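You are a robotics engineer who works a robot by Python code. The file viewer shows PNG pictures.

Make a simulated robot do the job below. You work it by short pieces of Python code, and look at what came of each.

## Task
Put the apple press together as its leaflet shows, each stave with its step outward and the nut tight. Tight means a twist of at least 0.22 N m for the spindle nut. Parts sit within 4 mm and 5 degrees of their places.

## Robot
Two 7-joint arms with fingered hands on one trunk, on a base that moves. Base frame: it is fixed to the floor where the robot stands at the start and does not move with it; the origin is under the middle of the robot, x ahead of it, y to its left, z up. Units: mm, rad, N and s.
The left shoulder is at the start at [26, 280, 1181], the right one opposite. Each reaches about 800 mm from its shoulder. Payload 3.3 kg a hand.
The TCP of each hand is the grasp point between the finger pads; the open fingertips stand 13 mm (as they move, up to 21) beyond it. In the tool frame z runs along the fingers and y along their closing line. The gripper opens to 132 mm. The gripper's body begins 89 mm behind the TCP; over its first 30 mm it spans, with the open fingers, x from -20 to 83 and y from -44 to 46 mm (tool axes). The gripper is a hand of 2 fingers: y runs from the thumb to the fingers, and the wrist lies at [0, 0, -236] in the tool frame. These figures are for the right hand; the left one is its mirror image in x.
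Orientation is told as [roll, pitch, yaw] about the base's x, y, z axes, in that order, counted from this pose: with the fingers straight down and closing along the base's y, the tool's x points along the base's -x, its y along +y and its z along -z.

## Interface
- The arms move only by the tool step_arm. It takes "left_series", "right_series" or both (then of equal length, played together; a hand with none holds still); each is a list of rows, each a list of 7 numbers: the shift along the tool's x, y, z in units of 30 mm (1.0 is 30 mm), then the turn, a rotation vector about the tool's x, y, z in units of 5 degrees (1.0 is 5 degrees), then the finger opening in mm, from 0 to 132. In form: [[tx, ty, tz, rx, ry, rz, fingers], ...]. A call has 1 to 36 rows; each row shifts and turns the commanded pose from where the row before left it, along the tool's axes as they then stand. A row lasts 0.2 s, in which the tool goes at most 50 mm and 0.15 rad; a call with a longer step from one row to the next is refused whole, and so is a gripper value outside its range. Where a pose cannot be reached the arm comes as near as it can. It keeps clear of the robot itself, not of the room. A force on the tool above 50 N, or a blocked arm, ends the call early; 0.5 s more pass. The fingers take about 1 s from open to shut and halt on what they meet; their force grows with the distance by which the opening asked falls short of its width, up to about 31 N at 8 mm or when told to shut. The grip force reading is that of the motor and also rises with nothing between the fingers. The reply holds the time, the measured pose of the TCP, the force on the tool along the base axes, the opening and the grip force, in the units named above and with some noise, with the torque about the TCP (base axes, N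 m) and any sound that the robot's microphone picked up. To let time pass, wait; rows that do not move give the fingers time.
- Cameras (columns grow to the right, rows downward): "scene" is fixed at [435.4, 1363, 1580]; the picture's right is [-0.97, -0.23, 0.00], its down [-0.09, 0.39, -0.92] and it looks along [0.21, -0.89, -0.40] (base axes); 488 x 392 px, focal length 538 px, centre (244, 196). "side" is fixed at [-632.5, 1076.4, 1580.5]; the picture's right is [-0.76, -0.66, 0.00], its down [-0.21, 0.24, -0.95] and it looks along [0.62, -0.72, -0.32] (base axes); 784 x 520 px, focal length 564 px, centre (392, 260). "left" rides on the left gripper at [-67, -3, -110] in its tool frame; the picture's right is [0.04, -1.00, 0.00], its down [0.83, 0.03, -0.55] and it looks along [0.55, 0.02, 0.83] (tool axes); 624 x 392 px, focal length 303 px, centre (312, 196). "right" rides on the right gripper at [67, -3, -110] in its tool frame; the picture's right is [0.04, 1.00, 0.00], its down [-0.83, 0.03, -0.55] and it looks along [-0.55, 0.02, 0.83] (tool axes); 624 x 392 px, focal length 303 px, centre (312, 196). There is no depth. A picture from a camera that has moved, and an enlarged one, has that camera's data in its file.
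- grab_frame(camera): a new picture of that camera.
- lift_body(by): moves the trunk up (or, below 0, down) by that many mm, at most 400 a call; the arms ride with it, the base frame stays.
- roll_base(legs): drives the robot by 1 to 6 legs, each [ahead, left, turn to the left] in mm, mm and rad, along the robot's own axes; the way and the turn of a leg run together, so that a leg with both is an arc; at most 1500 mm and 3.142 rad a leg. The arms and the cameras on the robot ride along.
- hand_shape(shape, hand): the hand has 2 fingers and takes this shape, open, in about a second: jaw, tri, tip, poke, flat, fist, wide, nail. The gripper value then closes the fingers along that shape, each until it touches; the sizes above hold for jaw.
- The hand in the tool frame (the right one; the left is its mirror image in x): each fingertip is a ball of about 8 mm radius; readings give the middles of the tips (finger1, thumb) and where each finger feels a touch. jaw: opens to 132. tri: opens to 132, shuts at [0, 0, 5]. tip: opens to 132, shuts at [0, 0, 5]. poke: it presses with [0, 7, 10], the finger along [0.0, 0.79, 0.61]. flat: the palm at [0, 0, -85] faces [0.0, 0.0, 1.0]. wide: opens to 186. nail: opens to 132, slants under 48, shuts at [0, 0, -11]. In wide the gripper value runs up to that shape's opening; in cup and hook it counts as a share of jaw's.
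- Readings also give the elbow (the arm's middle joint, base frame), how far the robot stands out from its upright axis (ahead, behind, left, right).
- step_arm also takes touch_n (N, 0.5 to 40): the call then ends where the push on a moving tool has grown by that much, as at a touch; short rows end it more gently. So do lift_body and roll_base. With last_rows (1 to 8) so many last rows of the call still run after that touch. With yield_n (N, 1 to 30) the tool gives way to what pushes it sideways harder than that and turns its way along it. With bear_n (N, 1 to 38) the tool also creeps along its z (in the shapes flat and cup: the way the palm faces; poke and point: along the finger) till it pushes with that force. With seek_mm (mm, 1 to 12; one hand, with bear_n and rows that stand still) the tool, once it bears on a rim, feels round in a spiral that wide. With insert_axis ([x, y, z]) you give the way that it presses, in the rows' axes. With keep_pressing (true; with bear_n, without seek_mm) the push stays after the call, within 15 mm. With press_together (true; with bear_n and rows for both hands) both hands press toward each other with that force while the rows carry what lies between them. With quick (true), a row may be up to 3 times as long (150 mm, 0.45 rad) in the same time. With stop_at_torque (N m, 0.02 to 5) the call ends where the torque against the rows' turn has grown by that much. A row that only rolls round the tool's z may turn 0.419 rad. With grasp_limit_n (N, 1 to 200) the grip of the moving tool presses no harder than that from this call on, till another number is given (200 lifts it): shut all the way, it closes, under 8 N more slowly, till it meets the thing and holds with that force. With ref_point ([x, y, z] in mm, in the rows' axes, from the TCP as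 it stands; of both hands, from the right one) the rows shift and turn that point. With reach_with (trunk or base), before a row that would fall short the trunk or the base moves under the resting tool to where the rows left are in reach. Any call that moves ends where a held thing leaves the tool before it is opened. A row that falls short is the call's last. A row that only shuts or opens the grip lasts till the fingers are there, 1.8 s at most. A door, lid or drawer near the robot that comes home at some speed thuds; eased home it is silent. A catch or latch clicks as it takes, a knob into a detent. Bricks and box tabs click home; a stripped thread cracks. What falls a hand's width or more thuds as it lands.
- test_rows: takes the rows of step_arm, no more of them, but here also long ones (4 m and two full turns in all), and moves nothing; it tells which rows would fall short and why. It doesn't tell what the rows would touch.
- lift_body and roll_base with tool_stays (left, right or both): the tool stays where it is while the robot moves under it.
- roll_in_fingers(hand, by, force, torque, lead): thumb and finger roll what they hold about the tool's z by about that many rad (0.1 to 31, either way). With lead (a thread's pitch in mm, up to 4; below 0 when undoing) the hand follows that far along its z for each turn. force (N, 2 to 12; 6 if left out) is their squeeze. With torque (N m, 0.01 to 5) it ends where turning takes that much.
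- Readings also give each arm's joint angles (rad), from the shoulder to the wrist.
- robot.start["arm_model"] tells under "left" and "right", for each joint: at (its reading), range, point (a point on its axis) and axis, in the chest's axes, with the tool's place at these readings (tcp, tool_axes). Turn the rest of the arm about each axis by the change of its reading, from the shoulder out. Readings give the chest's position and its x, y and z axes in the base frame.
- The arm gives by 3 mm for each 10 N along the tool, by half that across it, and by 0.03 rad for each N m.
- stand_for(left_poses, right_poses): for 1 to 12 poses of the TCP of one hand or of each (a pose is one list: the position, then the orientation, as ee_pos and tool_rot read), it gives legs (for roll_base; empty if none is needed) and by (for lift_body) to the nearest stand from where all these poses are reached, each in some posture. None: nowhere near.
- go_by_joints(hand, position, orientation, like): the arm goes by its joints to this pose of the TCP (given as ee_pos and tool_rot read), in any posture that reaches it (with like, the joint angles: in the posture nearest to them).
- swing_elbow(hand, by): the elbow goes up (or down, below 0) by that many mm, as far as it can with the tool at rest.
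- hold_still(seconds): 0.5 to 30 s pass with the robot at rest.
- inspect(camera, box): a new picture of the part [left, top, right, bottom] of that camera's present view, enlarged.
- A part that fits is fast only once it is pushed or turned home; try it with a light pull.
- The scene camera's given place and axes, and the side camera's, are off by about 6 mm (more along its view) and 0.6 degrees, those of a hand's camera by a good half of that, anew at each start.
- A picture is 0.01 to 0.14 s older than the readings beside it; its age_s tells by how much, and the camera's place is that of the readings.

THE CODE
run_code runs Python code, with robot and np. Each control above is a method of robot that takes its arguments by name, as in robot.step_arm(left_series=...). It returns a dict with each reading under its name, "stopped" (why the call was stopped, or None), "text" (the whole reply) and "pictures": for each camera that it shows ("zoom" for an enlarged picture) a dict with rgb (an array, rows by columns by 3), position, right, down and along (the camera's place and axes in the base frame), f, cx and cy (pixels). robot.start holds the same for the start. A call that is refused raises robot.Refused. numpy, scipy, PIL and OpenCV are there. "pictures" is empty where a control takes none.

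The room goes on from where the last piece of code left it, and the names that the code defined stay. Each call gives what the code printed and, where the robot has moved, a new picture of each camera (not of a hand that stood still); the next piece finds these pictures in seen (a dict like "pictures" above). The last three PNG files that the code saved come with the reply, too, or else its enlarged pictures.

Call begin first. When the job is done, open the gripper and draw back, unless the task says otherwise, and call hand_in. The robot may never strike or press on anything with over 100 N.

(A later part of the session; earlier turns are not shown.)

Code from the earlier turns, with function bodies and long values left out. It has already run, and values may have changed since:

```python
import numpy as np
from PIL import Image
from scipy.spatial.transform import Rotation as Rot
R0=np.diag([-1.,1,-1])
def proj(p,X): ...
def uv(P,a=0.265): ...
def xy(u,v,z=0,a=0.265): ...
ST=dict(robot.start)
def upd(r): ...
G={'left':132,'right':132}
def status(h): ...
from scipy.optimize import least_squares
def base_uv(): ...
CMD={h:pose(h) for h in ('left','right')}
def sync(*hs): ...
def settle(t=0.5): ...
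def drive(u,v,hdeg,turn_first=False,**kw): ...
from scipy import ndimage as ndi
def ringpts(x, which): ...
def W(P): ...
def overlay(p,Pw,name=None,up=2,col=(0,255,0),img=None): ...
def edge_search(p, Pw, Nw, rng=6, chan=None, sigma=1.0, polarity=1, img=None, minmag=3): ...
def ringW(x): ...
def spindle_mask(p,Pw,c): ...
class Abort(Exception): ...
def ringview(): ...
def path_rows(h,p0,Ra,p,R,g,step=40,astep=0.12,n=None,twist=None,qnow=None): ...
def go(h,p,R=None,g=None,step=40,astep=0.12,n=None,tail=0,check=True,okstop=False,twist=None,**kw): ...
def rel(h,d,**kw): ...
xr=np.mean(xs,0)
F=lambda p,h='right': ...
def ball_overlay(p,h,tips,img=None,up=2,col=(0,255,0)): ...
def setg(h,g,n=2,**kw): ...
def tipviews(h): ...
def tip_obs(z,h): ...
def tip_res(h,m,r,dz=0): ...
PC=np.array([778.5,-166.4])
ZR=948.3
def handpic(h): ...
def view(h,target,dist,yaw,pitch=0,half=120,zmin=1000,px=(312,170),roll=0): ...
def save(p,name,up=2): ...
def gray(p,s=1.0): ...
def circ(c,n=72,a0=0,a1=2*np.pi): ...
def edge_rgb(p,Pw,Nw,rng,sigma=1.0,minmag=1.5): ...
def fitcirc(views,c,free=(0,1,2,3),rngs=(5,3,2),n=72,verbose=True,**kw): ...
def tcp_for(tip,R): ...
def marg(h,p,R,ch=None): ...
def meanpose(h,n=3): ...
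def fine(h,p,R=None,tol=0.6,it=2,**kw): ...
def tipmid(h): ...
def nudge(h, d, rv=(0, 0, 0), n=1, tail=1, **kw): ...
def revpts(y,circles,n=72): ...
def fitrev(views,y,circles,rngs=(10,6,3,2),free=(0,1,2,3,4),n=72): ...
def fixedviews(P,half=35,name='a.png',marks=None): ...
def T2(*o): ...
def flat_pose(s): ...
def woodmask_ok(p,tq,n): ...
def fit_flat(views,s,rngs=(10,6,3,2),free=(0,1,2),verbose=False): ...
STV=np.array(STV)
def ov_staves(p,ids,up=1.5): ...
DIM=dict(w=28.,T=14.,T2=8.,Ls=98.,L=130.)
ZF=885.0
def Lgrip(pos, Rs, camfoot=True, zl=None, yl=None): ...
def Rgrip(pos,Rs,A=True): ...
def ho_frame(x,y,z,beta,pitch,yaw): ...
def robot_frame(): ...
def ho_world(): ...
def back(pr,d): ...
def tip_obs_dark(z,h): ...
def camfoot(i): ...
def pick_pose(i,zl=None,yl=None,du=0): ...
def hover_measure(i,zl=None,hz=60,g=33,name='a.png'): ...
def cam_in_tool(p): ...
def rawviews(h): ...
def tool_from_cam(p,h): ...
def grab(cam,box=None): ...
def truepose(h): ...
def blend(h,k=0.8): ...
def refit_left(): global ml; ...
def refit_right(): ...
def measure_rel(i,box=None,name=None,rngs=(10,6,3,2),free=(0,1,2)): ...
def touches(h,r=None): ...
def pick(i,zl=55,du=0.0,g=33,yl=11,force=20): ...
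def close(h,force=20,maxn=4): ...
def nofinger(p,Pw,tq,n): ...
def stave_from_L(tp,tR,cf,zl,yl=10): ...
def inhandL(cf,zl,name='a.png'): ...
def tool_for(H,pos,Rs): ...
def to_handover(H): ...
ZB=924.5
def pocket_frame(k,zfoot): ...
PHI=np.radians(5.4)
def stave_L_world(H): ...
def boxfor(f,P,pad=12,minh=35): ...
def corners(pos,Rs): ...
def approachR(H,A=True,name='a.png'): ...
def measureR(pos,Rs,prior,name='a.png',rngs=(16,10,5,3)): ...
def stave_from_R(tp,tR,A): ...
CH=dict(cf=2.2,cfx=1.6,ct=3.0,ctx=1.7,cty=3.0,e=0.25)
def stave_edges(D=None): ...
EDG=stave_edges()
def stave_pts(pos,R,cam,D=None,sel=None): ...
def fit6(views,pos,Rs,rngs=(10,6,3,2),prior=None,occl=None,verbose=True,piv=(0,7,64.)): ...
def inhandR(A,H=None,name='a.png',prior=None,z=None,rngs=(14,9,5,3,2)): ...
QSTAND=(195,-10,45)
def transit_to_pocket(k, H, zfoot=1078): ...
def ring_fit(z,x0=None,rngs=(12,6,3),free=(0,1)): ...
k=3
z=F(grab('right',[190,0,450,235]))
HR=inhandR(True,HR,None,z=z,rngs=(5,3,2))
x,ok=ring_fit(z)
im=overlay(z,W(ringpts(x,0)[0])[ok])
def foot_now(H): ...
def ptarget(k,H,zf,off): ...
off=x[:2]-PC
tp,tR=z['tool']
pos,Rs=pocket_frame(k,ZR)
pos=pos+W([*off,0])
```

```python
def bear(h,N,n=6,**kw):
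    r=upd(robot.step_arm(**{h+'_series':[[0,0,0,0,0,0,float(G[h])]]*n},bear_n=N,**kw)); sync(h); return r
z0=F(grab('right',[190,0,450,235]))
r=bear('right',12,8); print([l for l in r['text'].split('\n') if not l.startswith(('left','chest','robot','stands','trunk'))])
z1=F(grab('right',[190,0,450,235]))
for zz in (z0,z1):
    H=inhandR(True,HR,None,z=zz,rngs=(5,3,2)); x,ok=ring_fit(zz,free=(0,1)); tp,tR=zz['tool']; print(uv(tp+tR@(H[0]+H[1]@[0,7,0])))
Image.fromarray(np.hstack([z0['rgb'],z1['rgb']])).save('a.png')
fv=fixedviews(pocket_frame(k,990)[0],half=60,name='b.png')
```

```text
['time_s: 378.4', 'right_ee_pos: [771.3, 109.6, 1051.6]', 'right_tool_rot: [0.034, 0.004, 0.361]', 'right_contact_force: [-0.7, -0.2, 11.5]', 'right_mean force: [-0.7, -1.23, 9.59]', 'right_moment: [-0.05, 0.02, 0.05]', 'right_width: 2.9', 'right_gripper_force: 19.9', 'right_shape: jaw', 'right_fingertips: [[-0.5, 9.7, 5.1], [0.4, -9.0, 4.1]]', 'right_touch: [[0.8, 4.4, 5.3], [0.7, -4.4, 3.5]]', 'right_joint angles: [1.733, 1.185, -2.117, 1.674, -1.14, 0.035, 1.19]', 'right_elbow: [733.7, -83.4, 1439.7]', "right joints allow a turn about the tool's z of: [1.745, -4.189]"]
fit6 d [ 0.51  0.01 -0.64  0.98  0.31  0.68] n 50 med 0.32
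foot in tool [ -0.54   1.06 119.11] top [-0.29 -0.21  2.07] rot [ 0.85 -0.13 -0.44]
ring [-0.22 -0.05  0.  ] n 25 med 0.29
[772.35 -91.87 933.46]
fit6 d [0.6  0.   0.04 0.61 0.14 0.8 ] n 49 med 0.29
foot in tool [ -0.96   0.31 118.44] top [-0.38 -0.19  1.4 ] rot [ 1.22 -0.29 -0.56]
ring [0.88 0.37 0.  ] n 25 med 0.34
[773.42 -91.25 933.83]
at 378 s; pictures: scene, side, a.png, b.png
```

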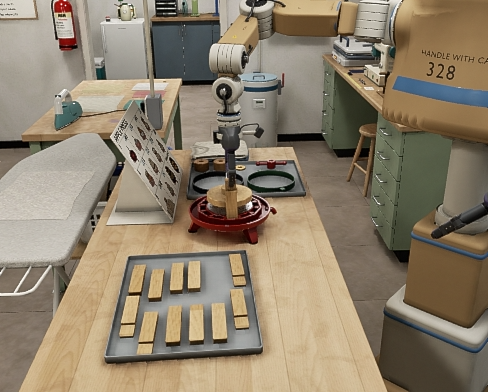

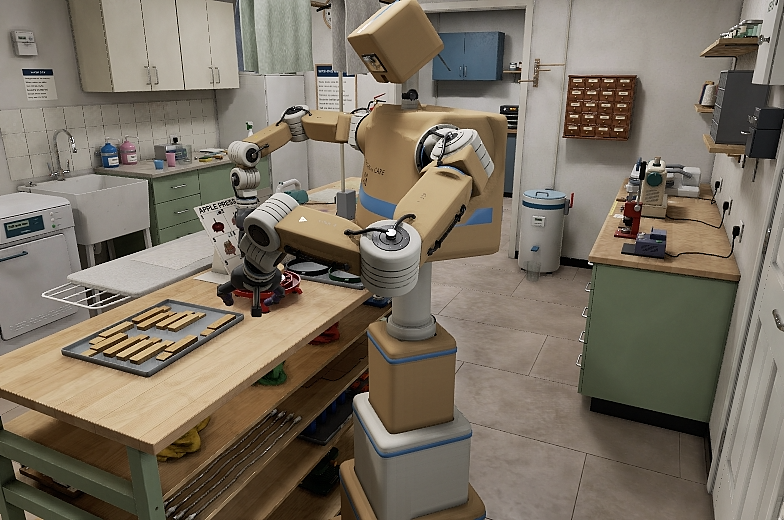

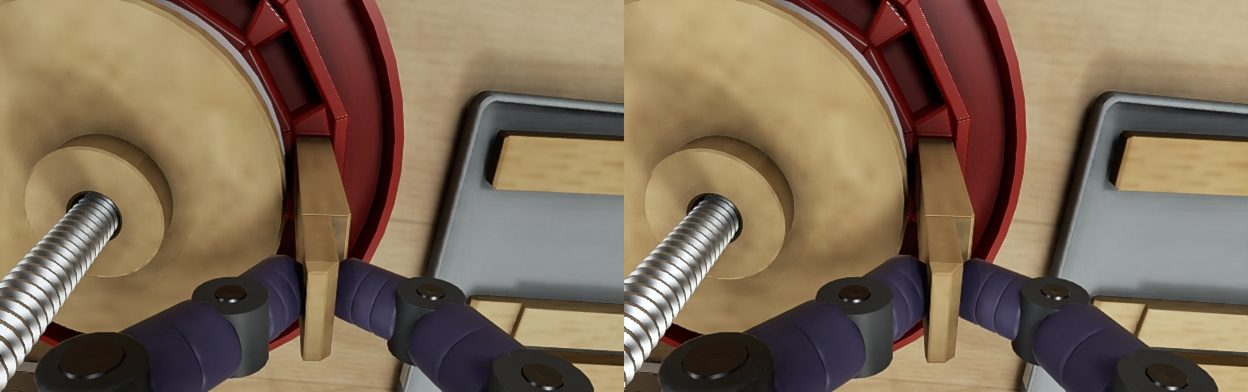

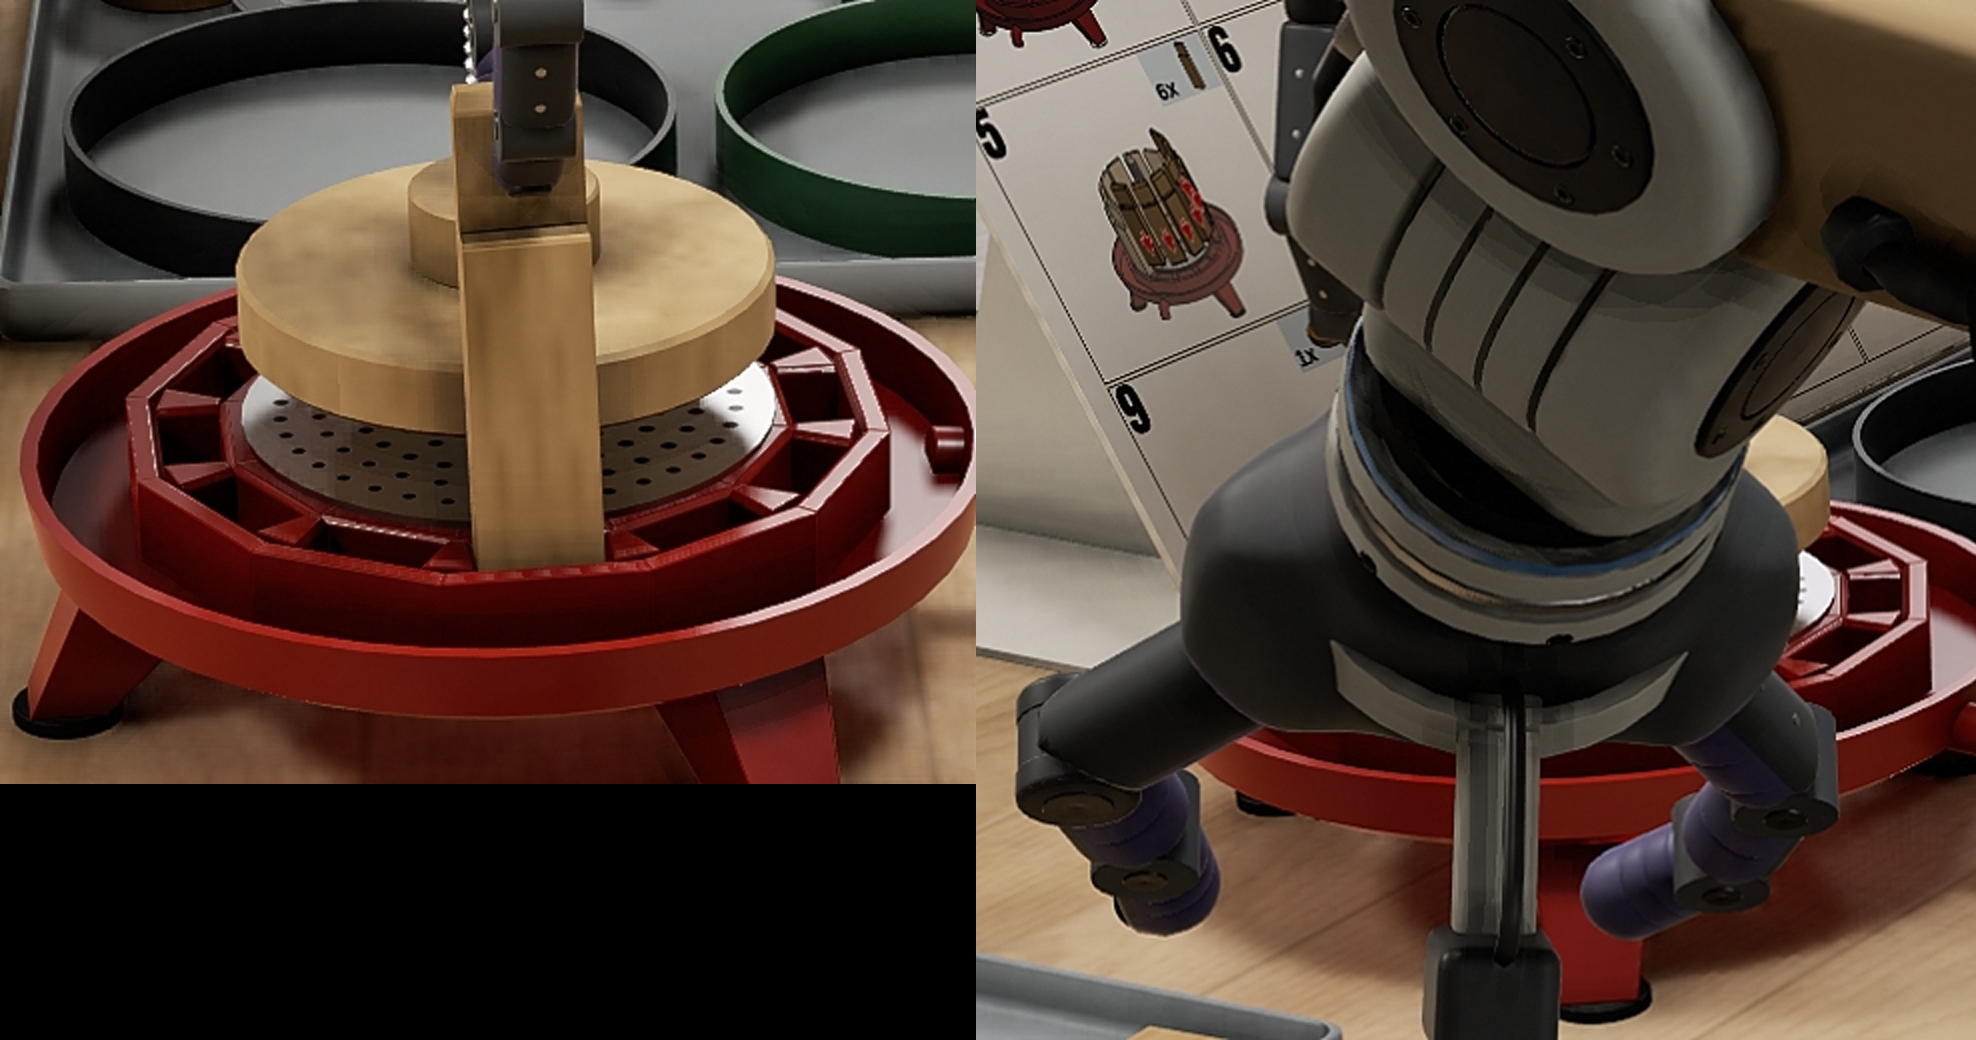

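```python
ZB=933.0
settle(); print(ST['right_contact_force'])
def releaseR():
    setg('right',18,2,grasp_limit_n=20); settle(); blend('right')
    r=go('right',CMD['right'][0]+[0,0,35],step=5,touch_n=4)
    if r['stopped']: raise Abort('touch on the way up')
    go('right',CMD['right'][0]+[0,0,50],step=20)
releaseR(); status('right')
fv=fixedviews(pocket_frame(k,1000)[0],half=60,name='b.png')
```

```text
[-0.3, -1.2, 11.8]
right pos [ 771.6  110.9 1131.5] rot [0.035, 0.004, 0.358] F [-0.5, -0.1, 0.1] M [0.01, -0.03, 0.0] w 17.9 gf 0.1 q [ 1.95  1.23 -2.05  1.75 -1.4   0.12  1.22]
at 384 s; pictures: scene, right, side, b.png
```

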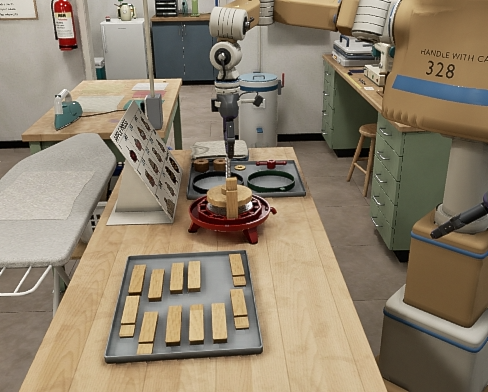

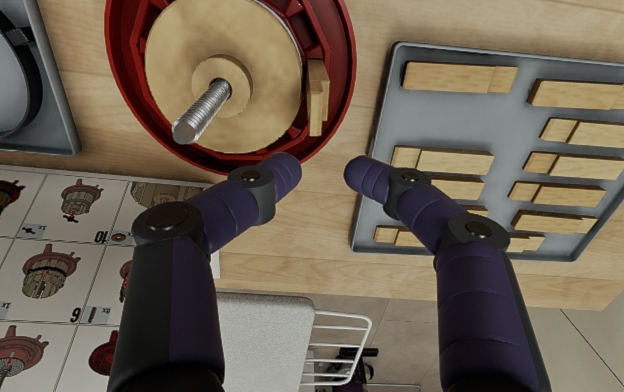

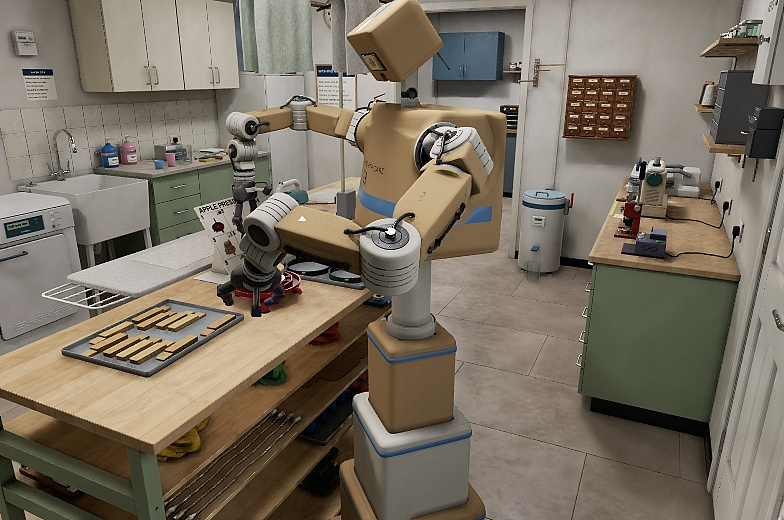

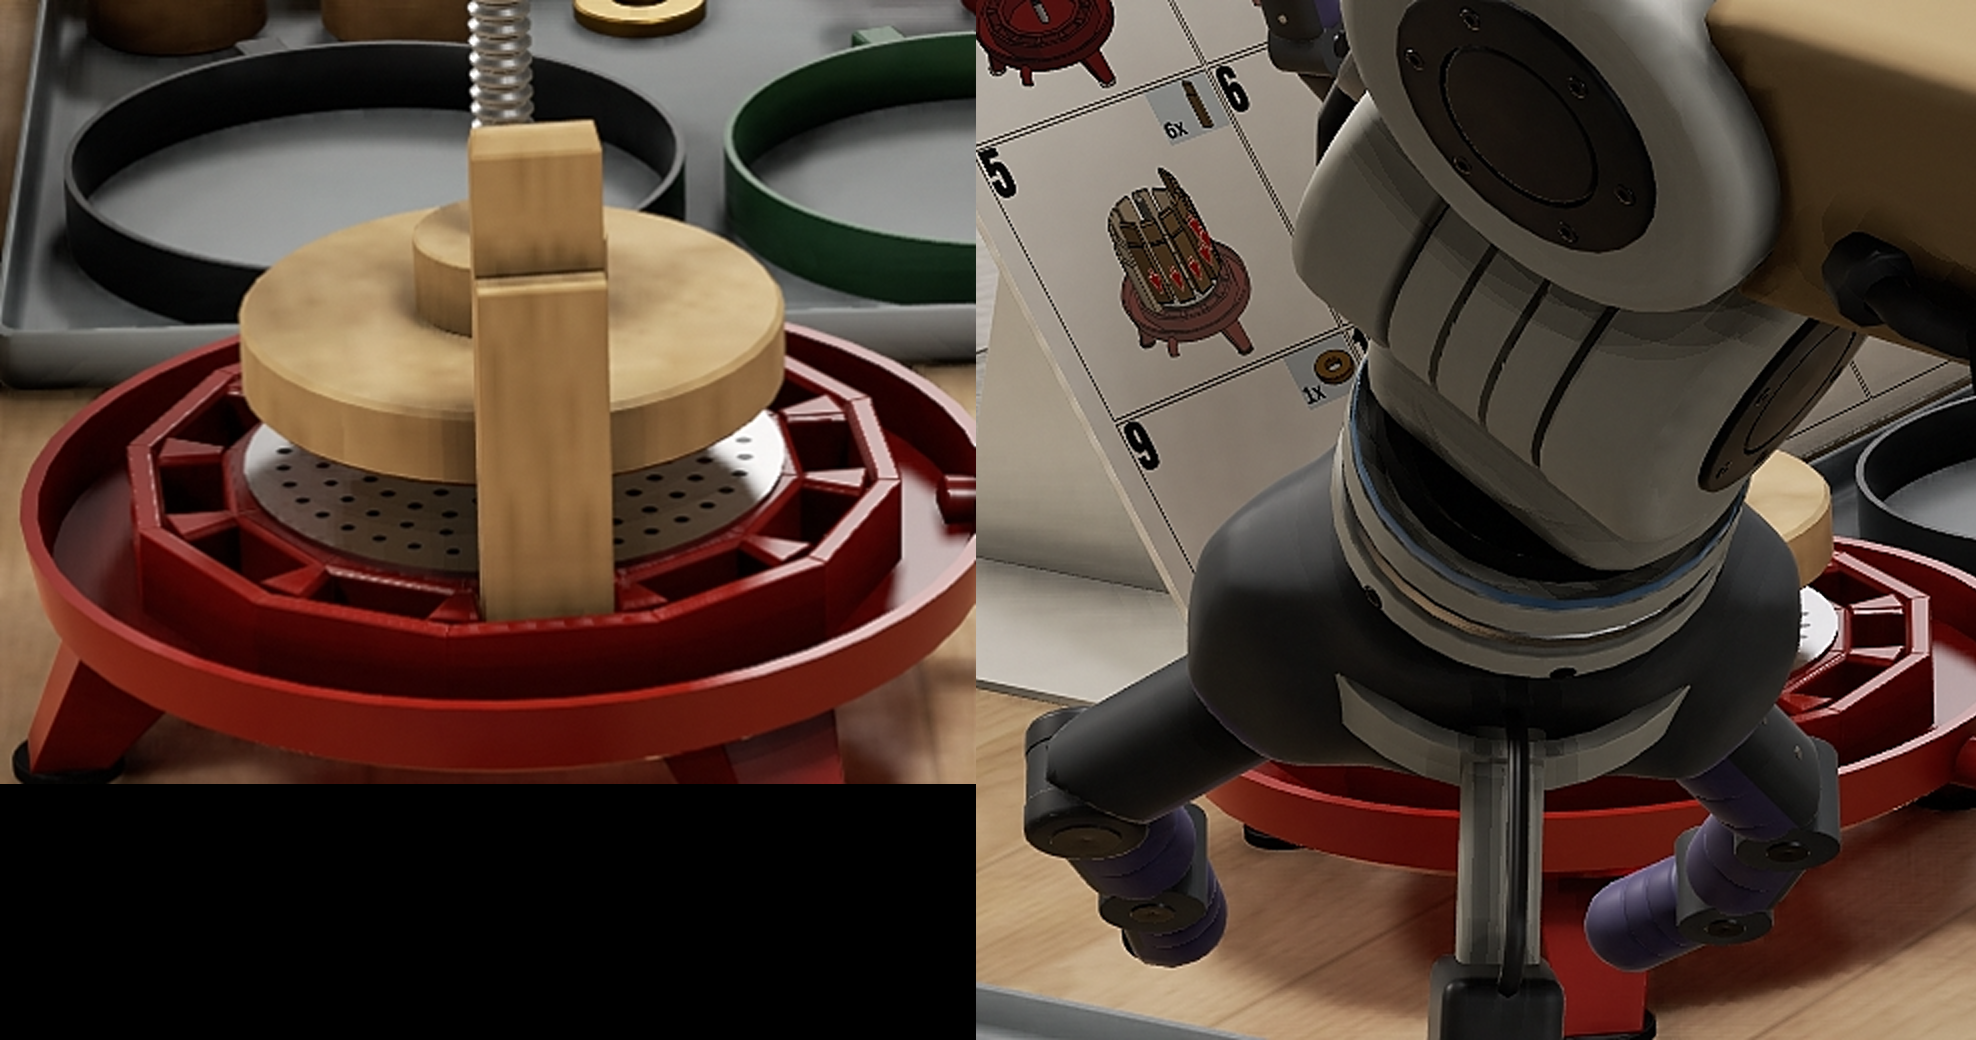

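```python
def R_to_wait(A):
    p=CMD['right'][0].copy()
    if p[2]<1140: p[2]=1140; go('right',p,step=25)
    o,C=robot_frame(); Rw=back(Rgrip(*ho_world(),A),110)
    Rv=C@R0 if A else C@Rot.from_euler('z',np.pi).as_matrix()@R0
    go('right',o+C@[410,-200,1170],Rv,step=40,astep=0.14)
    go('right',*Rw,g=30,astep=0.14)
def to_pick_stand(i):
    s=STV[i]; far=s[0]>900
    u0=235 if far else 198; v0=s[1]+(70 if s[0]>930 else 130)
    x,y,hd=base_uv()
    if hd>-60: drive(198,v0,-88)
    drive(u0,v0,-88) if (far or hd<=-60) else None
def L_to_hover(i,hz=40,g=33,zl=55):
    p,R=pick_pose(i,zl)
    if CMD['left'][0][2]>1000 and np.linalg.norm(CMD['left'][0]-p)>200:
        q=uv(p); go('left',xy(min(q[0],760),max(q[1],90),1090),R,g=g,astep=0.12)
    go('left',p+[0,0,hz],R,g=g,step=30); settle(0.7)
def drag(i,du,zl=58):
    measure_rel(i); p,R=pick_pose(i,zl)
    go('left',p+[0,0,19],R,g=2,tail=3)
    r=go('left',p+[0,0,5],R,step=1.5,touch_n=2.0)
    if not r['stopped']: raise Abort('no touch on stave top')
    d=R[:,1]*np.sign(uv(R[:,1])[0])*du
    r=go('left',CMD['left'][0]+d,step=2,tail=1,bear_n=3.0); print('drag F',ST['left_contact_force'])
    go('left',CMD['left'][0]+[0,0,28],step=8); STV[i][:2]+=uv(d)[:2]; setg('left',33,2); settle()
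    return measure_rel(i,name='a.png',rngs=(30,16,8,4,2))
R_to_wait(True)
i=2
to_pick_stand(i); L_to_hover(i)
z=drag(i,-14)
```

```text
base [205.95 223.98 -90.99]
stave 2 [865.82  91.67 -87.7  885.  ] change [ 0.18 -0.33 -0.1   0.  ] n 54 cmd err [ 0.54  0.82 -1.72]
STOPPED: stopped in row 8 (left hand): the force on the tool changed by as much as was asked; the commanded pose now lies on the row's line, as far along as the tool got
drag F [0.3, 0.9, 5.0]
stave 2 [851.22  90.54 -87.46 885.  ] change [-0.61 -0.57  0.24  0.  ] n 50 cmd err [ 0.57 -0.2  -2.08]
at 413 s; pictures: scene, right, left, side, a.png
```

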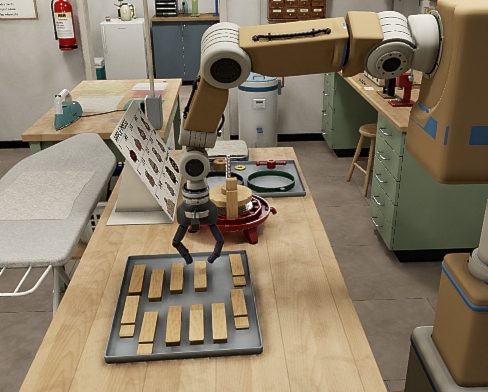

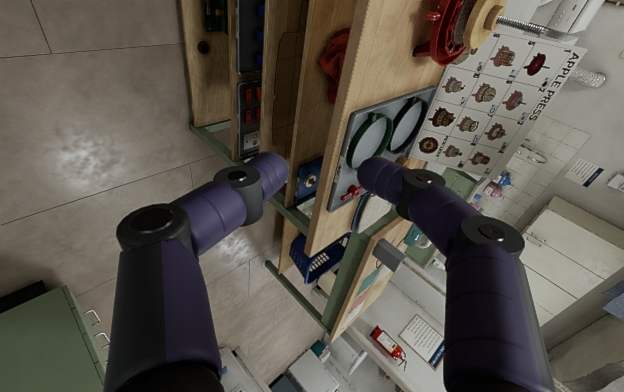

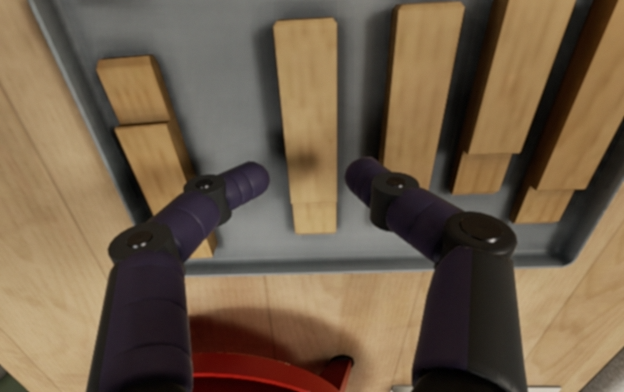

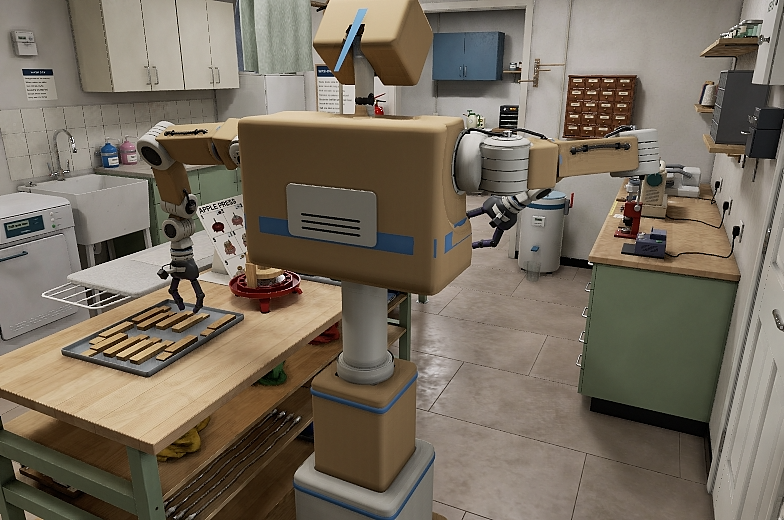

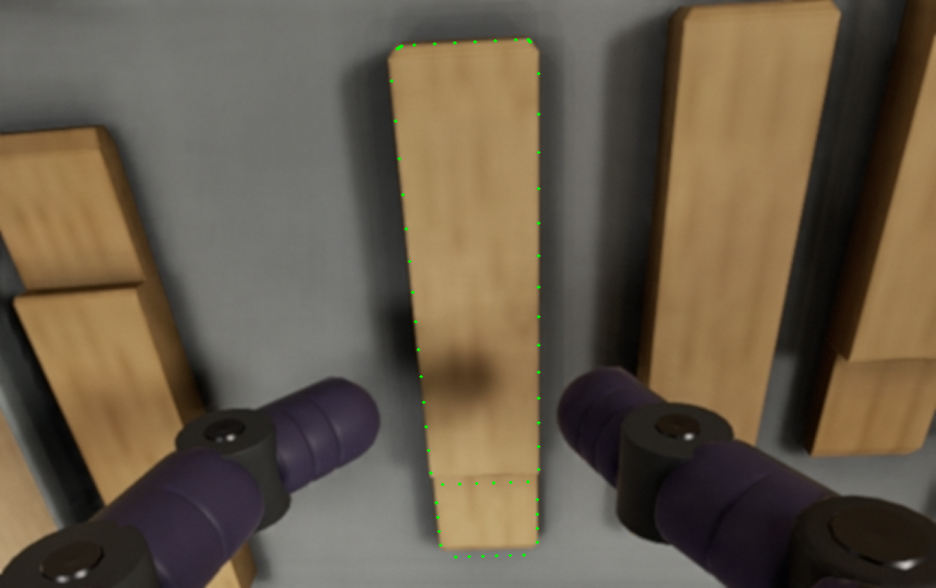

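```python
def pickup(i,zl=56,g=34,du=0):
    zt=pick(i,zl,du,g,10.0)
    if zt>11.5:
        setg('left',30,1); go('left',CMD['left'][0]+[0,0,10-zt],step=1,touch_n=3); zt=truepose('left')[0][2]-5-ZF; print('tip height',zt)
        if zt>12.3: raise Abort('tips too high')
    close('left',20)
    if not 21<ST['left_width']<27.5: raise Abort('left grip width')
    rel('left',[0,0,60],step=10); settle(0.5)
    H=inhandL(camfoot(i),zl,None)
    if not 21<ST['left_width']<27.5: raise Abort('left grip lost')
    return H
def handover(H,cf,A,zl=56):
    to_handover(H)
    u,v,hd=base_uv()
    if u>215: drive(198,v,hd)
    drive(200,130,0)
    H=inhandL(cf,zl,None)
    pos,Rs=stave_L_world(H)
    blend('right'); go('right',*back(Rgrip(pos,Rs,A),110),g=30,astep=0.14)
    go('right',*back(Rgrip(pos,Rs,A),38),step=20); settle(0.7)
    pos2,Rs2,z=measureR(pos,Rs,[1.5,2,1.5,1.5,0.3,3],'a.png')
    d=Rs.T@((pos2+Rs2@[0,4,117])-(pos+Rs@[0,4,117])); print('R sees top off by',d)
    if np.abs(d).max()>6: raise Abort('cameras disagree')
    p,R=Rgrip(pos2,Rs2,A); p=p+R[:,1]*0.5+R[:,2]*-1.0
    r=go('right',p,R,step=5,touch_n=4,g=24)
    if r['stopped']: raise Abort('touch at handover')
    settle(); close('right',20)
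    if not 1.5<ST['right_width']<8 or not touches('right'): raise Abort('right grip')
    setg('left',60,2,grasp_limit_n=20); settle()
    go('left',*back(CMD['left'],110),step=20)
    o,C=robot_frame(); Rv=C@R0 if A else C@Rot.from_euler('z',np.pi).as_matrix()@R0
    go('right',o+C@[410,-150,1205],Rv,step=25,astep=0.08); settle(0.7)
    return inhandR(A,name='b.png')
HL=pickup(2)
HR=handover(HL,True,True)
```

```text
stave 2 [851.17  90.51 -87.4  885.  ] change [-0.05 -0.03  0.06  0.  ] n 50 cmd err [0. 0. 0.]
tip height 9.728710164100335 [-0.4, 0.3, -1.0]
left closed w 24.3 gf 19.9 ['left_touch: [[0.3, 13.6, 5.3], [-0.3, -14.1, 4.3]]'] F [0.3, 0.2, -0.6]
fit6 d [-0.87 -0.3  -0.    1.84 -0.12 -0.21] n 58 med 0.3
base [201.41 126.67  -1.43]
fit6 d [-0.59 -0.66 -0.07  1.36  0.06 -0.66] n 55 med 0.42
fit6 d [-0.33 -0.77  2.04 -0.44 -0.14  1.24] n 56 med 0.41
R sees top off by [-0.41 -0.37  2.06]
right closed w 5.7 gf 20.0 ['right_touch: [[0.5, 4.8, 4.1], [0.6, -2.4, 4.1]]'] F [0.9, 1.4, 0.5]
fit6 d [-1.22  0.46  2.26 -1.01  0.15  0.01] n 46 med 0.27
foot in tool [  1.53   0.8  119.78] top [ 1.22 -0.14  2.74] rot [ 1.01  0.15 -0.01]
at 448 s; pictures: scene, right, left, side, a.png, b.png
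```

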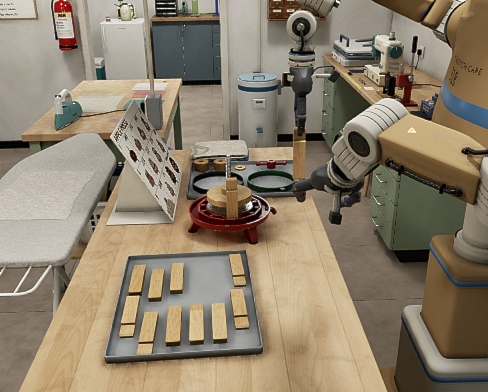

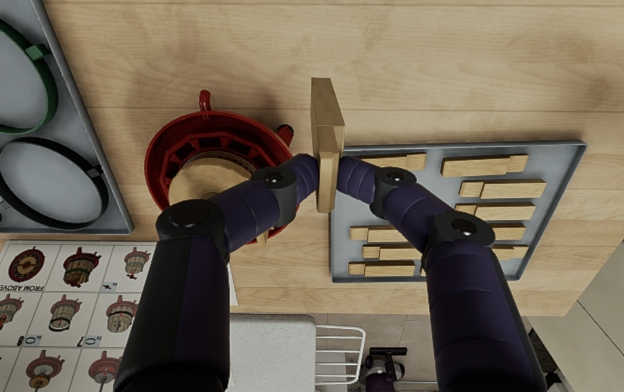

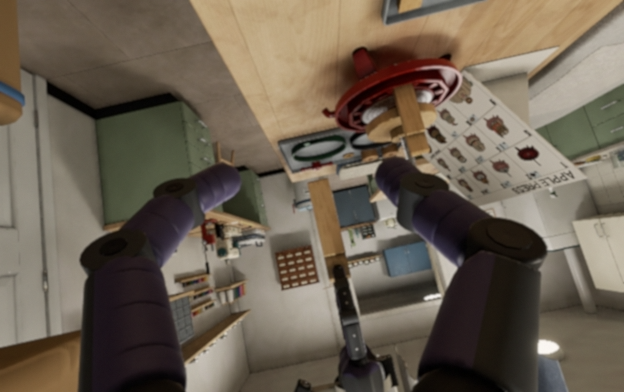

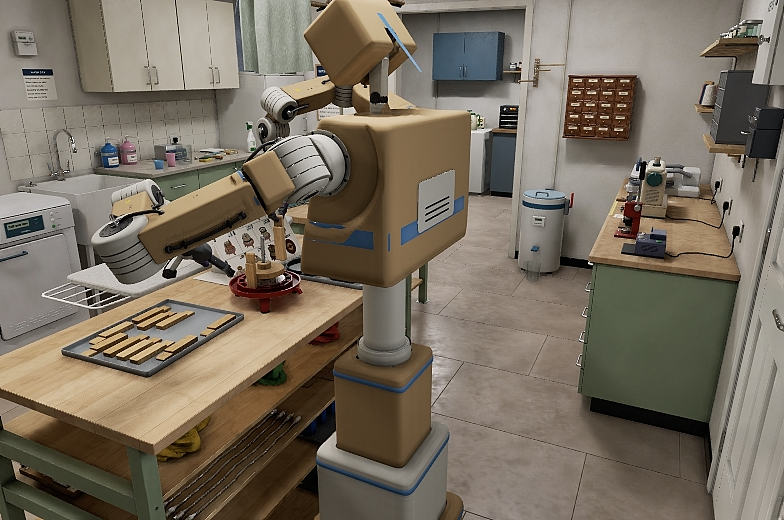

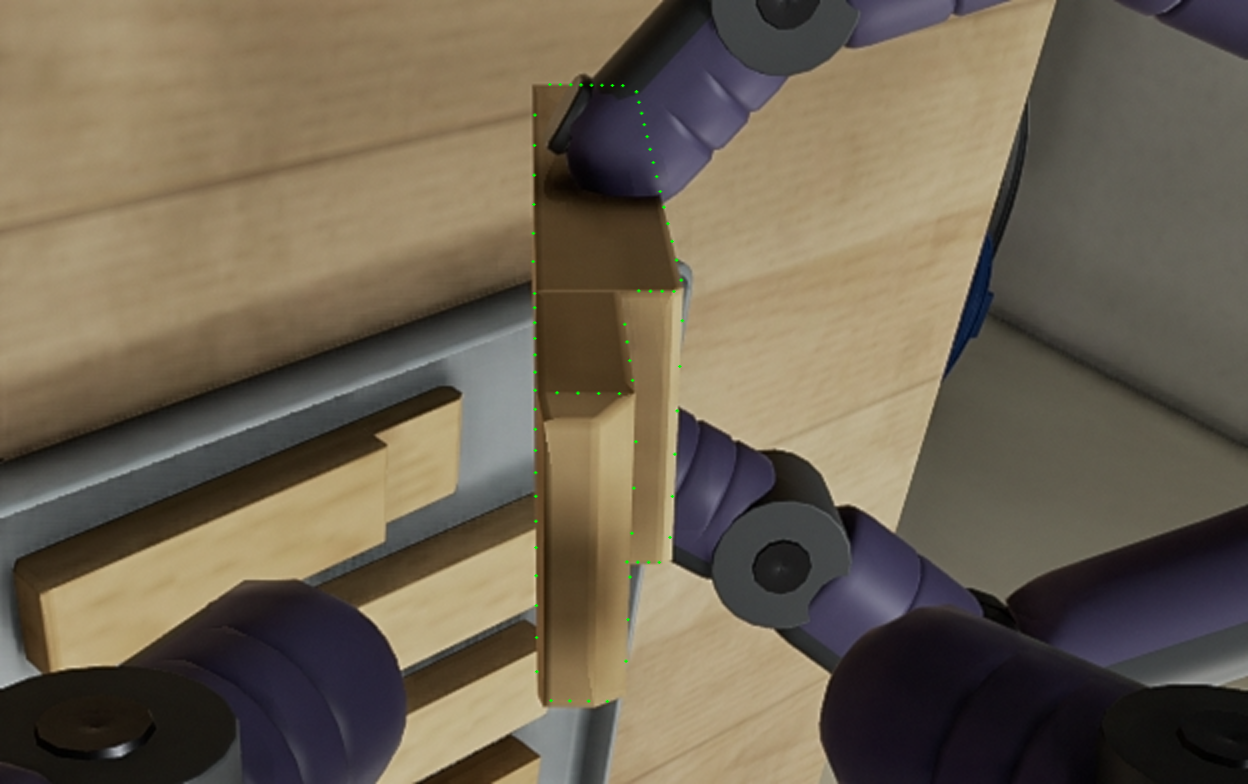

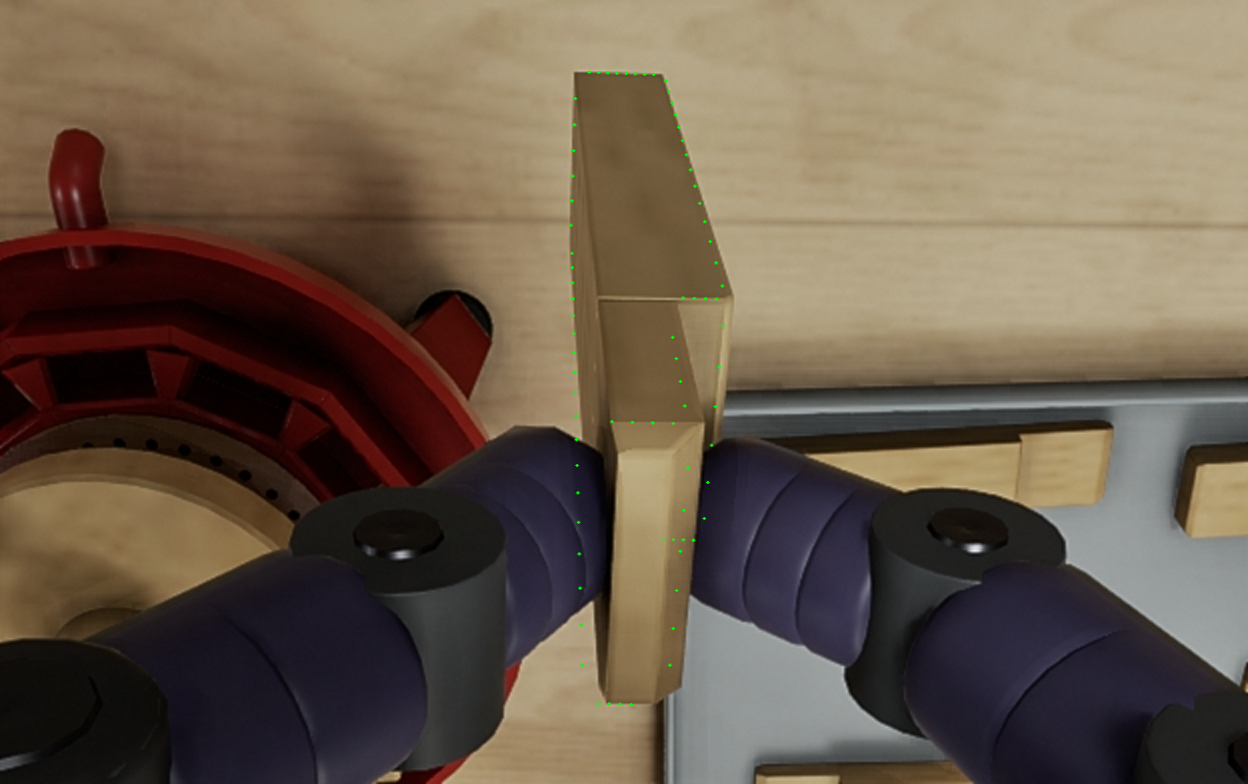

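```python
def inhandR(A,H=None,name='a.png',prior=None,z=None,rngs=(14,9,5,3,2)):
    if z is None: z=F(grab('right',[212,62,432,230]))
    tp,tR=z['tool']
    if H is None:
        y0=float(np.mean(np.array(ST['right_fingertips'])[:,1]))
        best=None
        for dy in (y0*0.7,y0*0.7+1,y0*0.7-1):
            pos,Rs=stave_from_R(tp+tR@[0,dy,-2],tR,A)
            pos,Rs,ob=fit6([z],pos,Rs,rngs=rngs,prior=prior or [1.5,1.5,2,2,2,1.0],occl=nofinger,piv=(0,4,117),verbose=False)
            p_,tq,n,ok,idx=ob[0]; r=np.einsum('ij,ij->i',proj(z,stave_pts(pos,Rs,z,sel=idx)[0])-tq,n)[ok]; sc_=(np.abs(r)<0.8).sum()
            if best is None or sc_>best[0]: best=(sc_,pos,Rs)
        print('inliers',best[0]); pos,Rs=best[1:]
    else:
        pos,Rs,ob=fit6([z],tp+tR@H[0],tR@H[1],rngs=rngs,prior=prior or [0.7,0.7,0.7,1,1,0.5],occl=nofinger,piv=(0,4,117))
    if name: overlay(z,stave_pts(pos,Rs,z)[0],name)
    H=(tR.T@(pos-tp),tR.T@Rs)
    print('foot in tool',H[0]+H[1]@[0,7,0],'top',H[0]+H[1]@[0,4,117],'rot',np.degrees(Rot.from_matrix(H[1]@stave_from_R(np.zeros(3),np.eye(3),A)[1].T).as_rotvec()))
    return H
def insert(k,H,A,vision=True,stand=None):
    if stand is not False: drive(*(stand or QSTAND))
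    transit_to_pocket(k,H,1080); settle(); blend('right')
    er=np.array([np.cos(PHI+k*np.pi/6),np.sin(PHI+k*np.pi/6)])
    go('right',*ptarget(k,H,1068,er*2.5),step=10,tail=1); settle(); blend('right',0.5)
    r=go('right',*ptarget(k,H,ZR+10,er*2.5),step=5,touch_n=4)
    if r['stopped']: raise Abort('touch on the way down at %s'%foot_now(H))
    settle(0.7)
    z=F(grab('right',[190,0,450,235])); H=inhandR(A,H,None,z=z,rngs=(6,3,2)); x,ok=ring_fit(z,rngs=(9,5,3)); tp,tR=z['tool']
    im=overlay(z,W(ringpts(x,0)[0])[ok],up=1.5); overlay(z,stave_pts(tp+tR@H[0],tR@H[1],z)[0],'a.png',img=im,col=(0,255,255),up=1.5)
    off=x[:2]-PC
    if ok.sum()<12 or np.linalg.norm(off)>2.5: print('ring fit not used'); off=np.zeros(2)
    pos,Rs=pocket_frame(k,ZR); print('foot rel pocket',Rs.T@(tp+tR@H[0]-pos-W([*off,0])))
    CMD['right']=z['tool']
    go('right',*ptarget(k,H,ZR+4,off),step=3,tail=1)
    r=go('right',*ptarget(k,H,ZB-4,off),step=2,touch_n=6); settle(); f=foot_now(H); print('foot',f,'F',ST['right_contact_force'])
    if f[2]>ZB+2.5: raise Abort('not seated')
    releaseR(); return H
HR=inhandR(True,name=None)
insert(4,HR,True); status('right')
```

```text
inliers 57
foot in tool [  1.44   0.57 119.95] top [1.13 1.11 2.91] rot [ 1.73  0.15 -0.13]
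base [192.79  -4.35  44.4 ]
fit6 d [ 0.29 -0.33  0.09  0.43  0.02 -0.15] n 58 med 0.24
foot in tool [  1.18   1.12 119.85] top [0.84 0.78 2.81] rot [1.3  0.17 0.02]
ring [-3.6  0.9  0. ] n 14 med 0.19
ring fit not used
foot rel pocket [-1.47  5.16  9.87]
STOPPED: stopped in row 12 (right hand): the force on the tool changed by as much as was asked; the commanded pose now lies on the row's line, as far along as the tool got
foot [ 737.86 -105.83  934.11] F [0.0, -0.2, 0.2]
right pos [ 741.3   89.6 1140.1] rot [0.024, -0.004, 0.887] F [-0.9, -0.2, 0.7] M [0.01, -0.02, -0.02] w 19.5 gf 0.1 q [ 2.02  1.25 -2.09  1.92 -1.42  0.11  0.79]
at 472 s; pictures: scene, right, left, side, a.png
```

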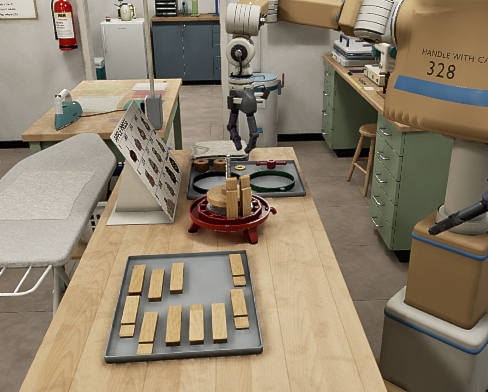

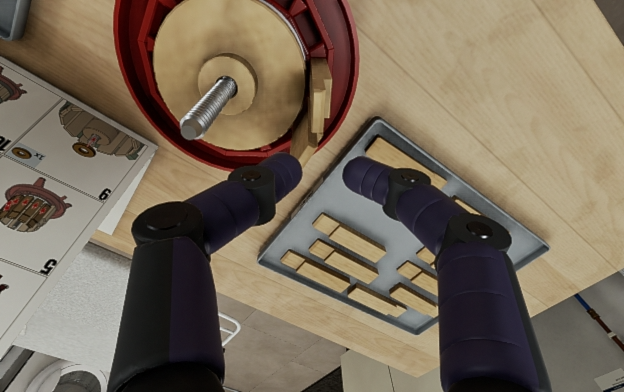

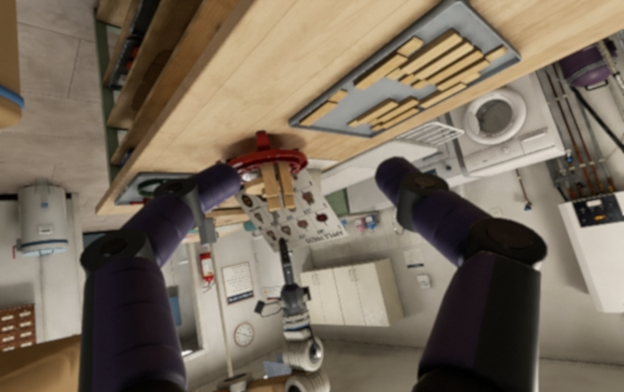

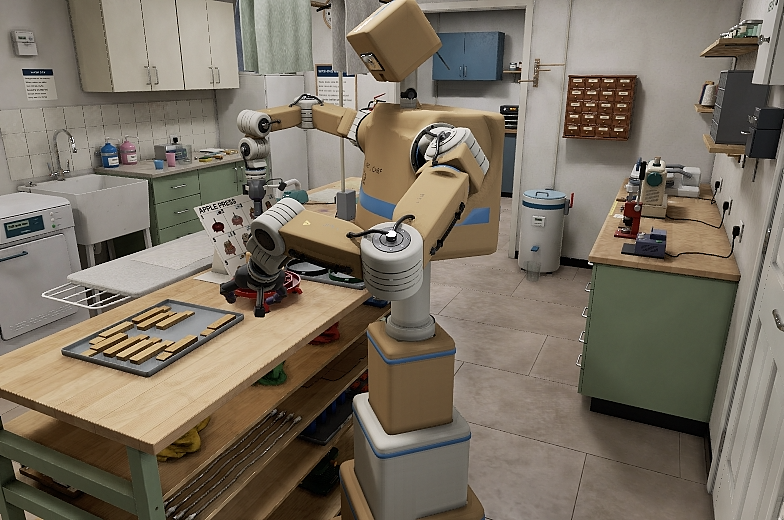

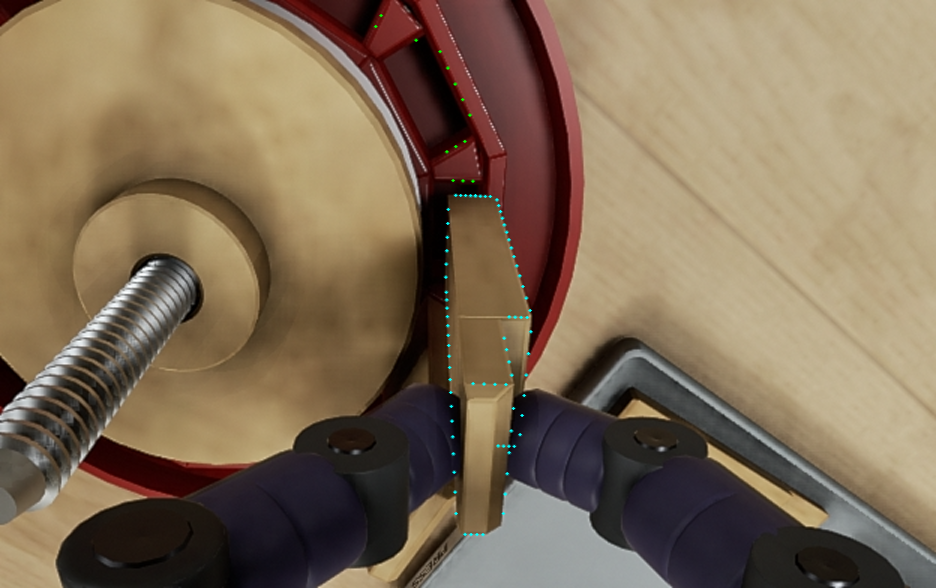

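```python
def insert(k,H,A,stand=None):
    if stand is not False: drive(*(stand or QSTAND))
    transit_to_pocket(k,H,1080); settle(); blend('right')
    er=np.array([np.cos(PHI+k*np.pi/6),np.sin(PHI+k*np.pi/6)]); off=np.zeros(2)
    go('right',*ptarget(k,H,1070,er*1.5),step=10,tail=1); settle(); blend('right',0.5)
    r=go('right',*ptarget(k,H,ZR+12,er*1.5),step=5,touch_n=4)
    if r['stopped']: raise Abort('touch on the way down at %s'%foot_now(H))
    settle(0.7); blend('right',0.7)
    z=F(grab('right',[190,0,450,235])); H2=inhandR(A,H,None,z=z,rngs=(6,3,2))
    if np.linalg.norm(H2[0]-H[0])<2.5: H=H2
    go('right',*ptarget(k,H,ZR+5,off),step=3,tail=1); settle(); e=blend('right',0.5)
    z=F(grab('right',[190,0,450,235])); tp,tR=z['tool']
    im=overlay(z,W(ringpts(xr,0)[0]),up=1.5); overlay(z,stave_pts(tp+tR@H[0],tR@H[1],z)[0],'a.png',img=im,col=(0,255,255),up=1.5)
    go('right',*ptarget(k,H,ZR+3,off),step=3,tail=1)
    r=go('right',*ptarget(k,H,ZB-4,off),step=2,touch_n=6); settle(); f=foot_now(H)
    pos,Rs=pocket_frame(k,ZB); print('foot',f,'rel',Rs.T@(W(f)-pos)-[0,7,0],'F',ST['right_contact_force'])
    if f[2]>ZB+3: raise Abort('not seated')
    releaseR(); return H
import os
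def cycle(i,k,A,du):
    global HL,HR
    R_to_wait(A); to_pick_stand(i); L_to_hover(i)
    if du: drag(i,du)
    HL=pickup(i); HR=handover(HL,camfoot(i),A); 
    if os.path.exists('b.png'): os.remove('b.png')
    insert(k,HR,A); print('DONE',i,k)
cycle(3,5,True,-10)
```

```text
base [199.27 229.52 -87.83]
base [234.56 223.26 -87.95]
stave 3 [904.67  96.17 -87.67 885.  ] change [-0.88 -1.28 -0.02  0.  ] n 55 cmd err [-1.96 -0.67  0.02]
STOPPED: stopped in row 8 (left hand): the force on the tool changed by as much as was asked; the commanded pose now lies on the row's line, as far along as the tool got
drag F [0.9, 0.7, 2.9]
stave 3 [895.16  96.34 -87.57 885.  ] change [0.49 0.57 0.1  0.  ] n 54 cmd err [ 2.01 -1.04 -1.14]
stave 3 [895.13  96.32 -87.55 885.  ] change [-0.03 -0.02  0.02  0.  ] n 54 cmd err [0. 0. 0.]
tip height 10.256614520566814 [-0.3, 0.4, -0.1]
left closed w 24.3 gf 19.8 ['left_touch: [[-0.1, 14.7, 5.0], [-0.2, -13.1, 3.9]]'] F [-0.7, 0.8, -0.1]
fit6 d [-1.43 -0.41 -0.05  1.9   0.02  0.67] n 60 med 0.25
base [199.16 225.3  -88.06]
base [196.44 130.51  -0.29]
fit6 d [-0.66  0.04 -0.05  2.14  0.33  0.1 ] n 52 med 0.3
fit6 d [-0.84  0.25  1.52 -1.09 -0.22  0.06] n 55 med 0.39
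R sees top off by [-1.04  1.26  1.57]
right closed w 4.7 gf 19.9 ['right_touch: [[-0.2, 3.9, 4.4], [-0.8, -3.5, 4.1]]'] F [-0.1, 1.7, -0.3]
inliers 58
foot in tool [  0.42  -2.64 121.33] top [ 0.88 -0.79  4.31] rot [ 2.37 -0.22  0.23]
base [195.85  -4.14  44.52]
Traceback (most recent call last):
  File "code79", line 27, in cycle
    insert(k,HR,A); print('DONE',i,k)
    ~~~~~~^^^^^^^^
  File "code79", line 4, in insert
    transit_to_pocket(k,H,1080); settle(); blend('right')
    ~~~~~~~~~~~~~~~~~^^^^^^^^^^
  File "code72", line 11, in transit_to_pocket
    go('right',first if abs(da)>0.9 else pT,RT,step=30,astep=0.12)
    ~~^^^^^^^^^^^^^^^^^^^^^^^^^^^^^^^^^^^^^^^^^^^^^^^^^^^^^^^^^^^^
  File "code21", line 28, in go
    if 'every row is in reach' not in t: raise Abort(t)
                                         ^^^^^^^^^^^^^^
Abort: right hand would fall short: row 12 (row 12: joint 3, 5 at its end (1 is at the shoulder); short by 5.0 mm and 0.0 rad; another posture of the arm reaches the last pose; with reach_with the robot looks for a place from which the rows are in reach)
right fingertips at the last pose, as now bent (base frame): [[718.0, 56.0, 1196.0], [736.0, 53.0, 1196.0]]
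at 542 s; pictures: scene, right, left, side, a.png
```

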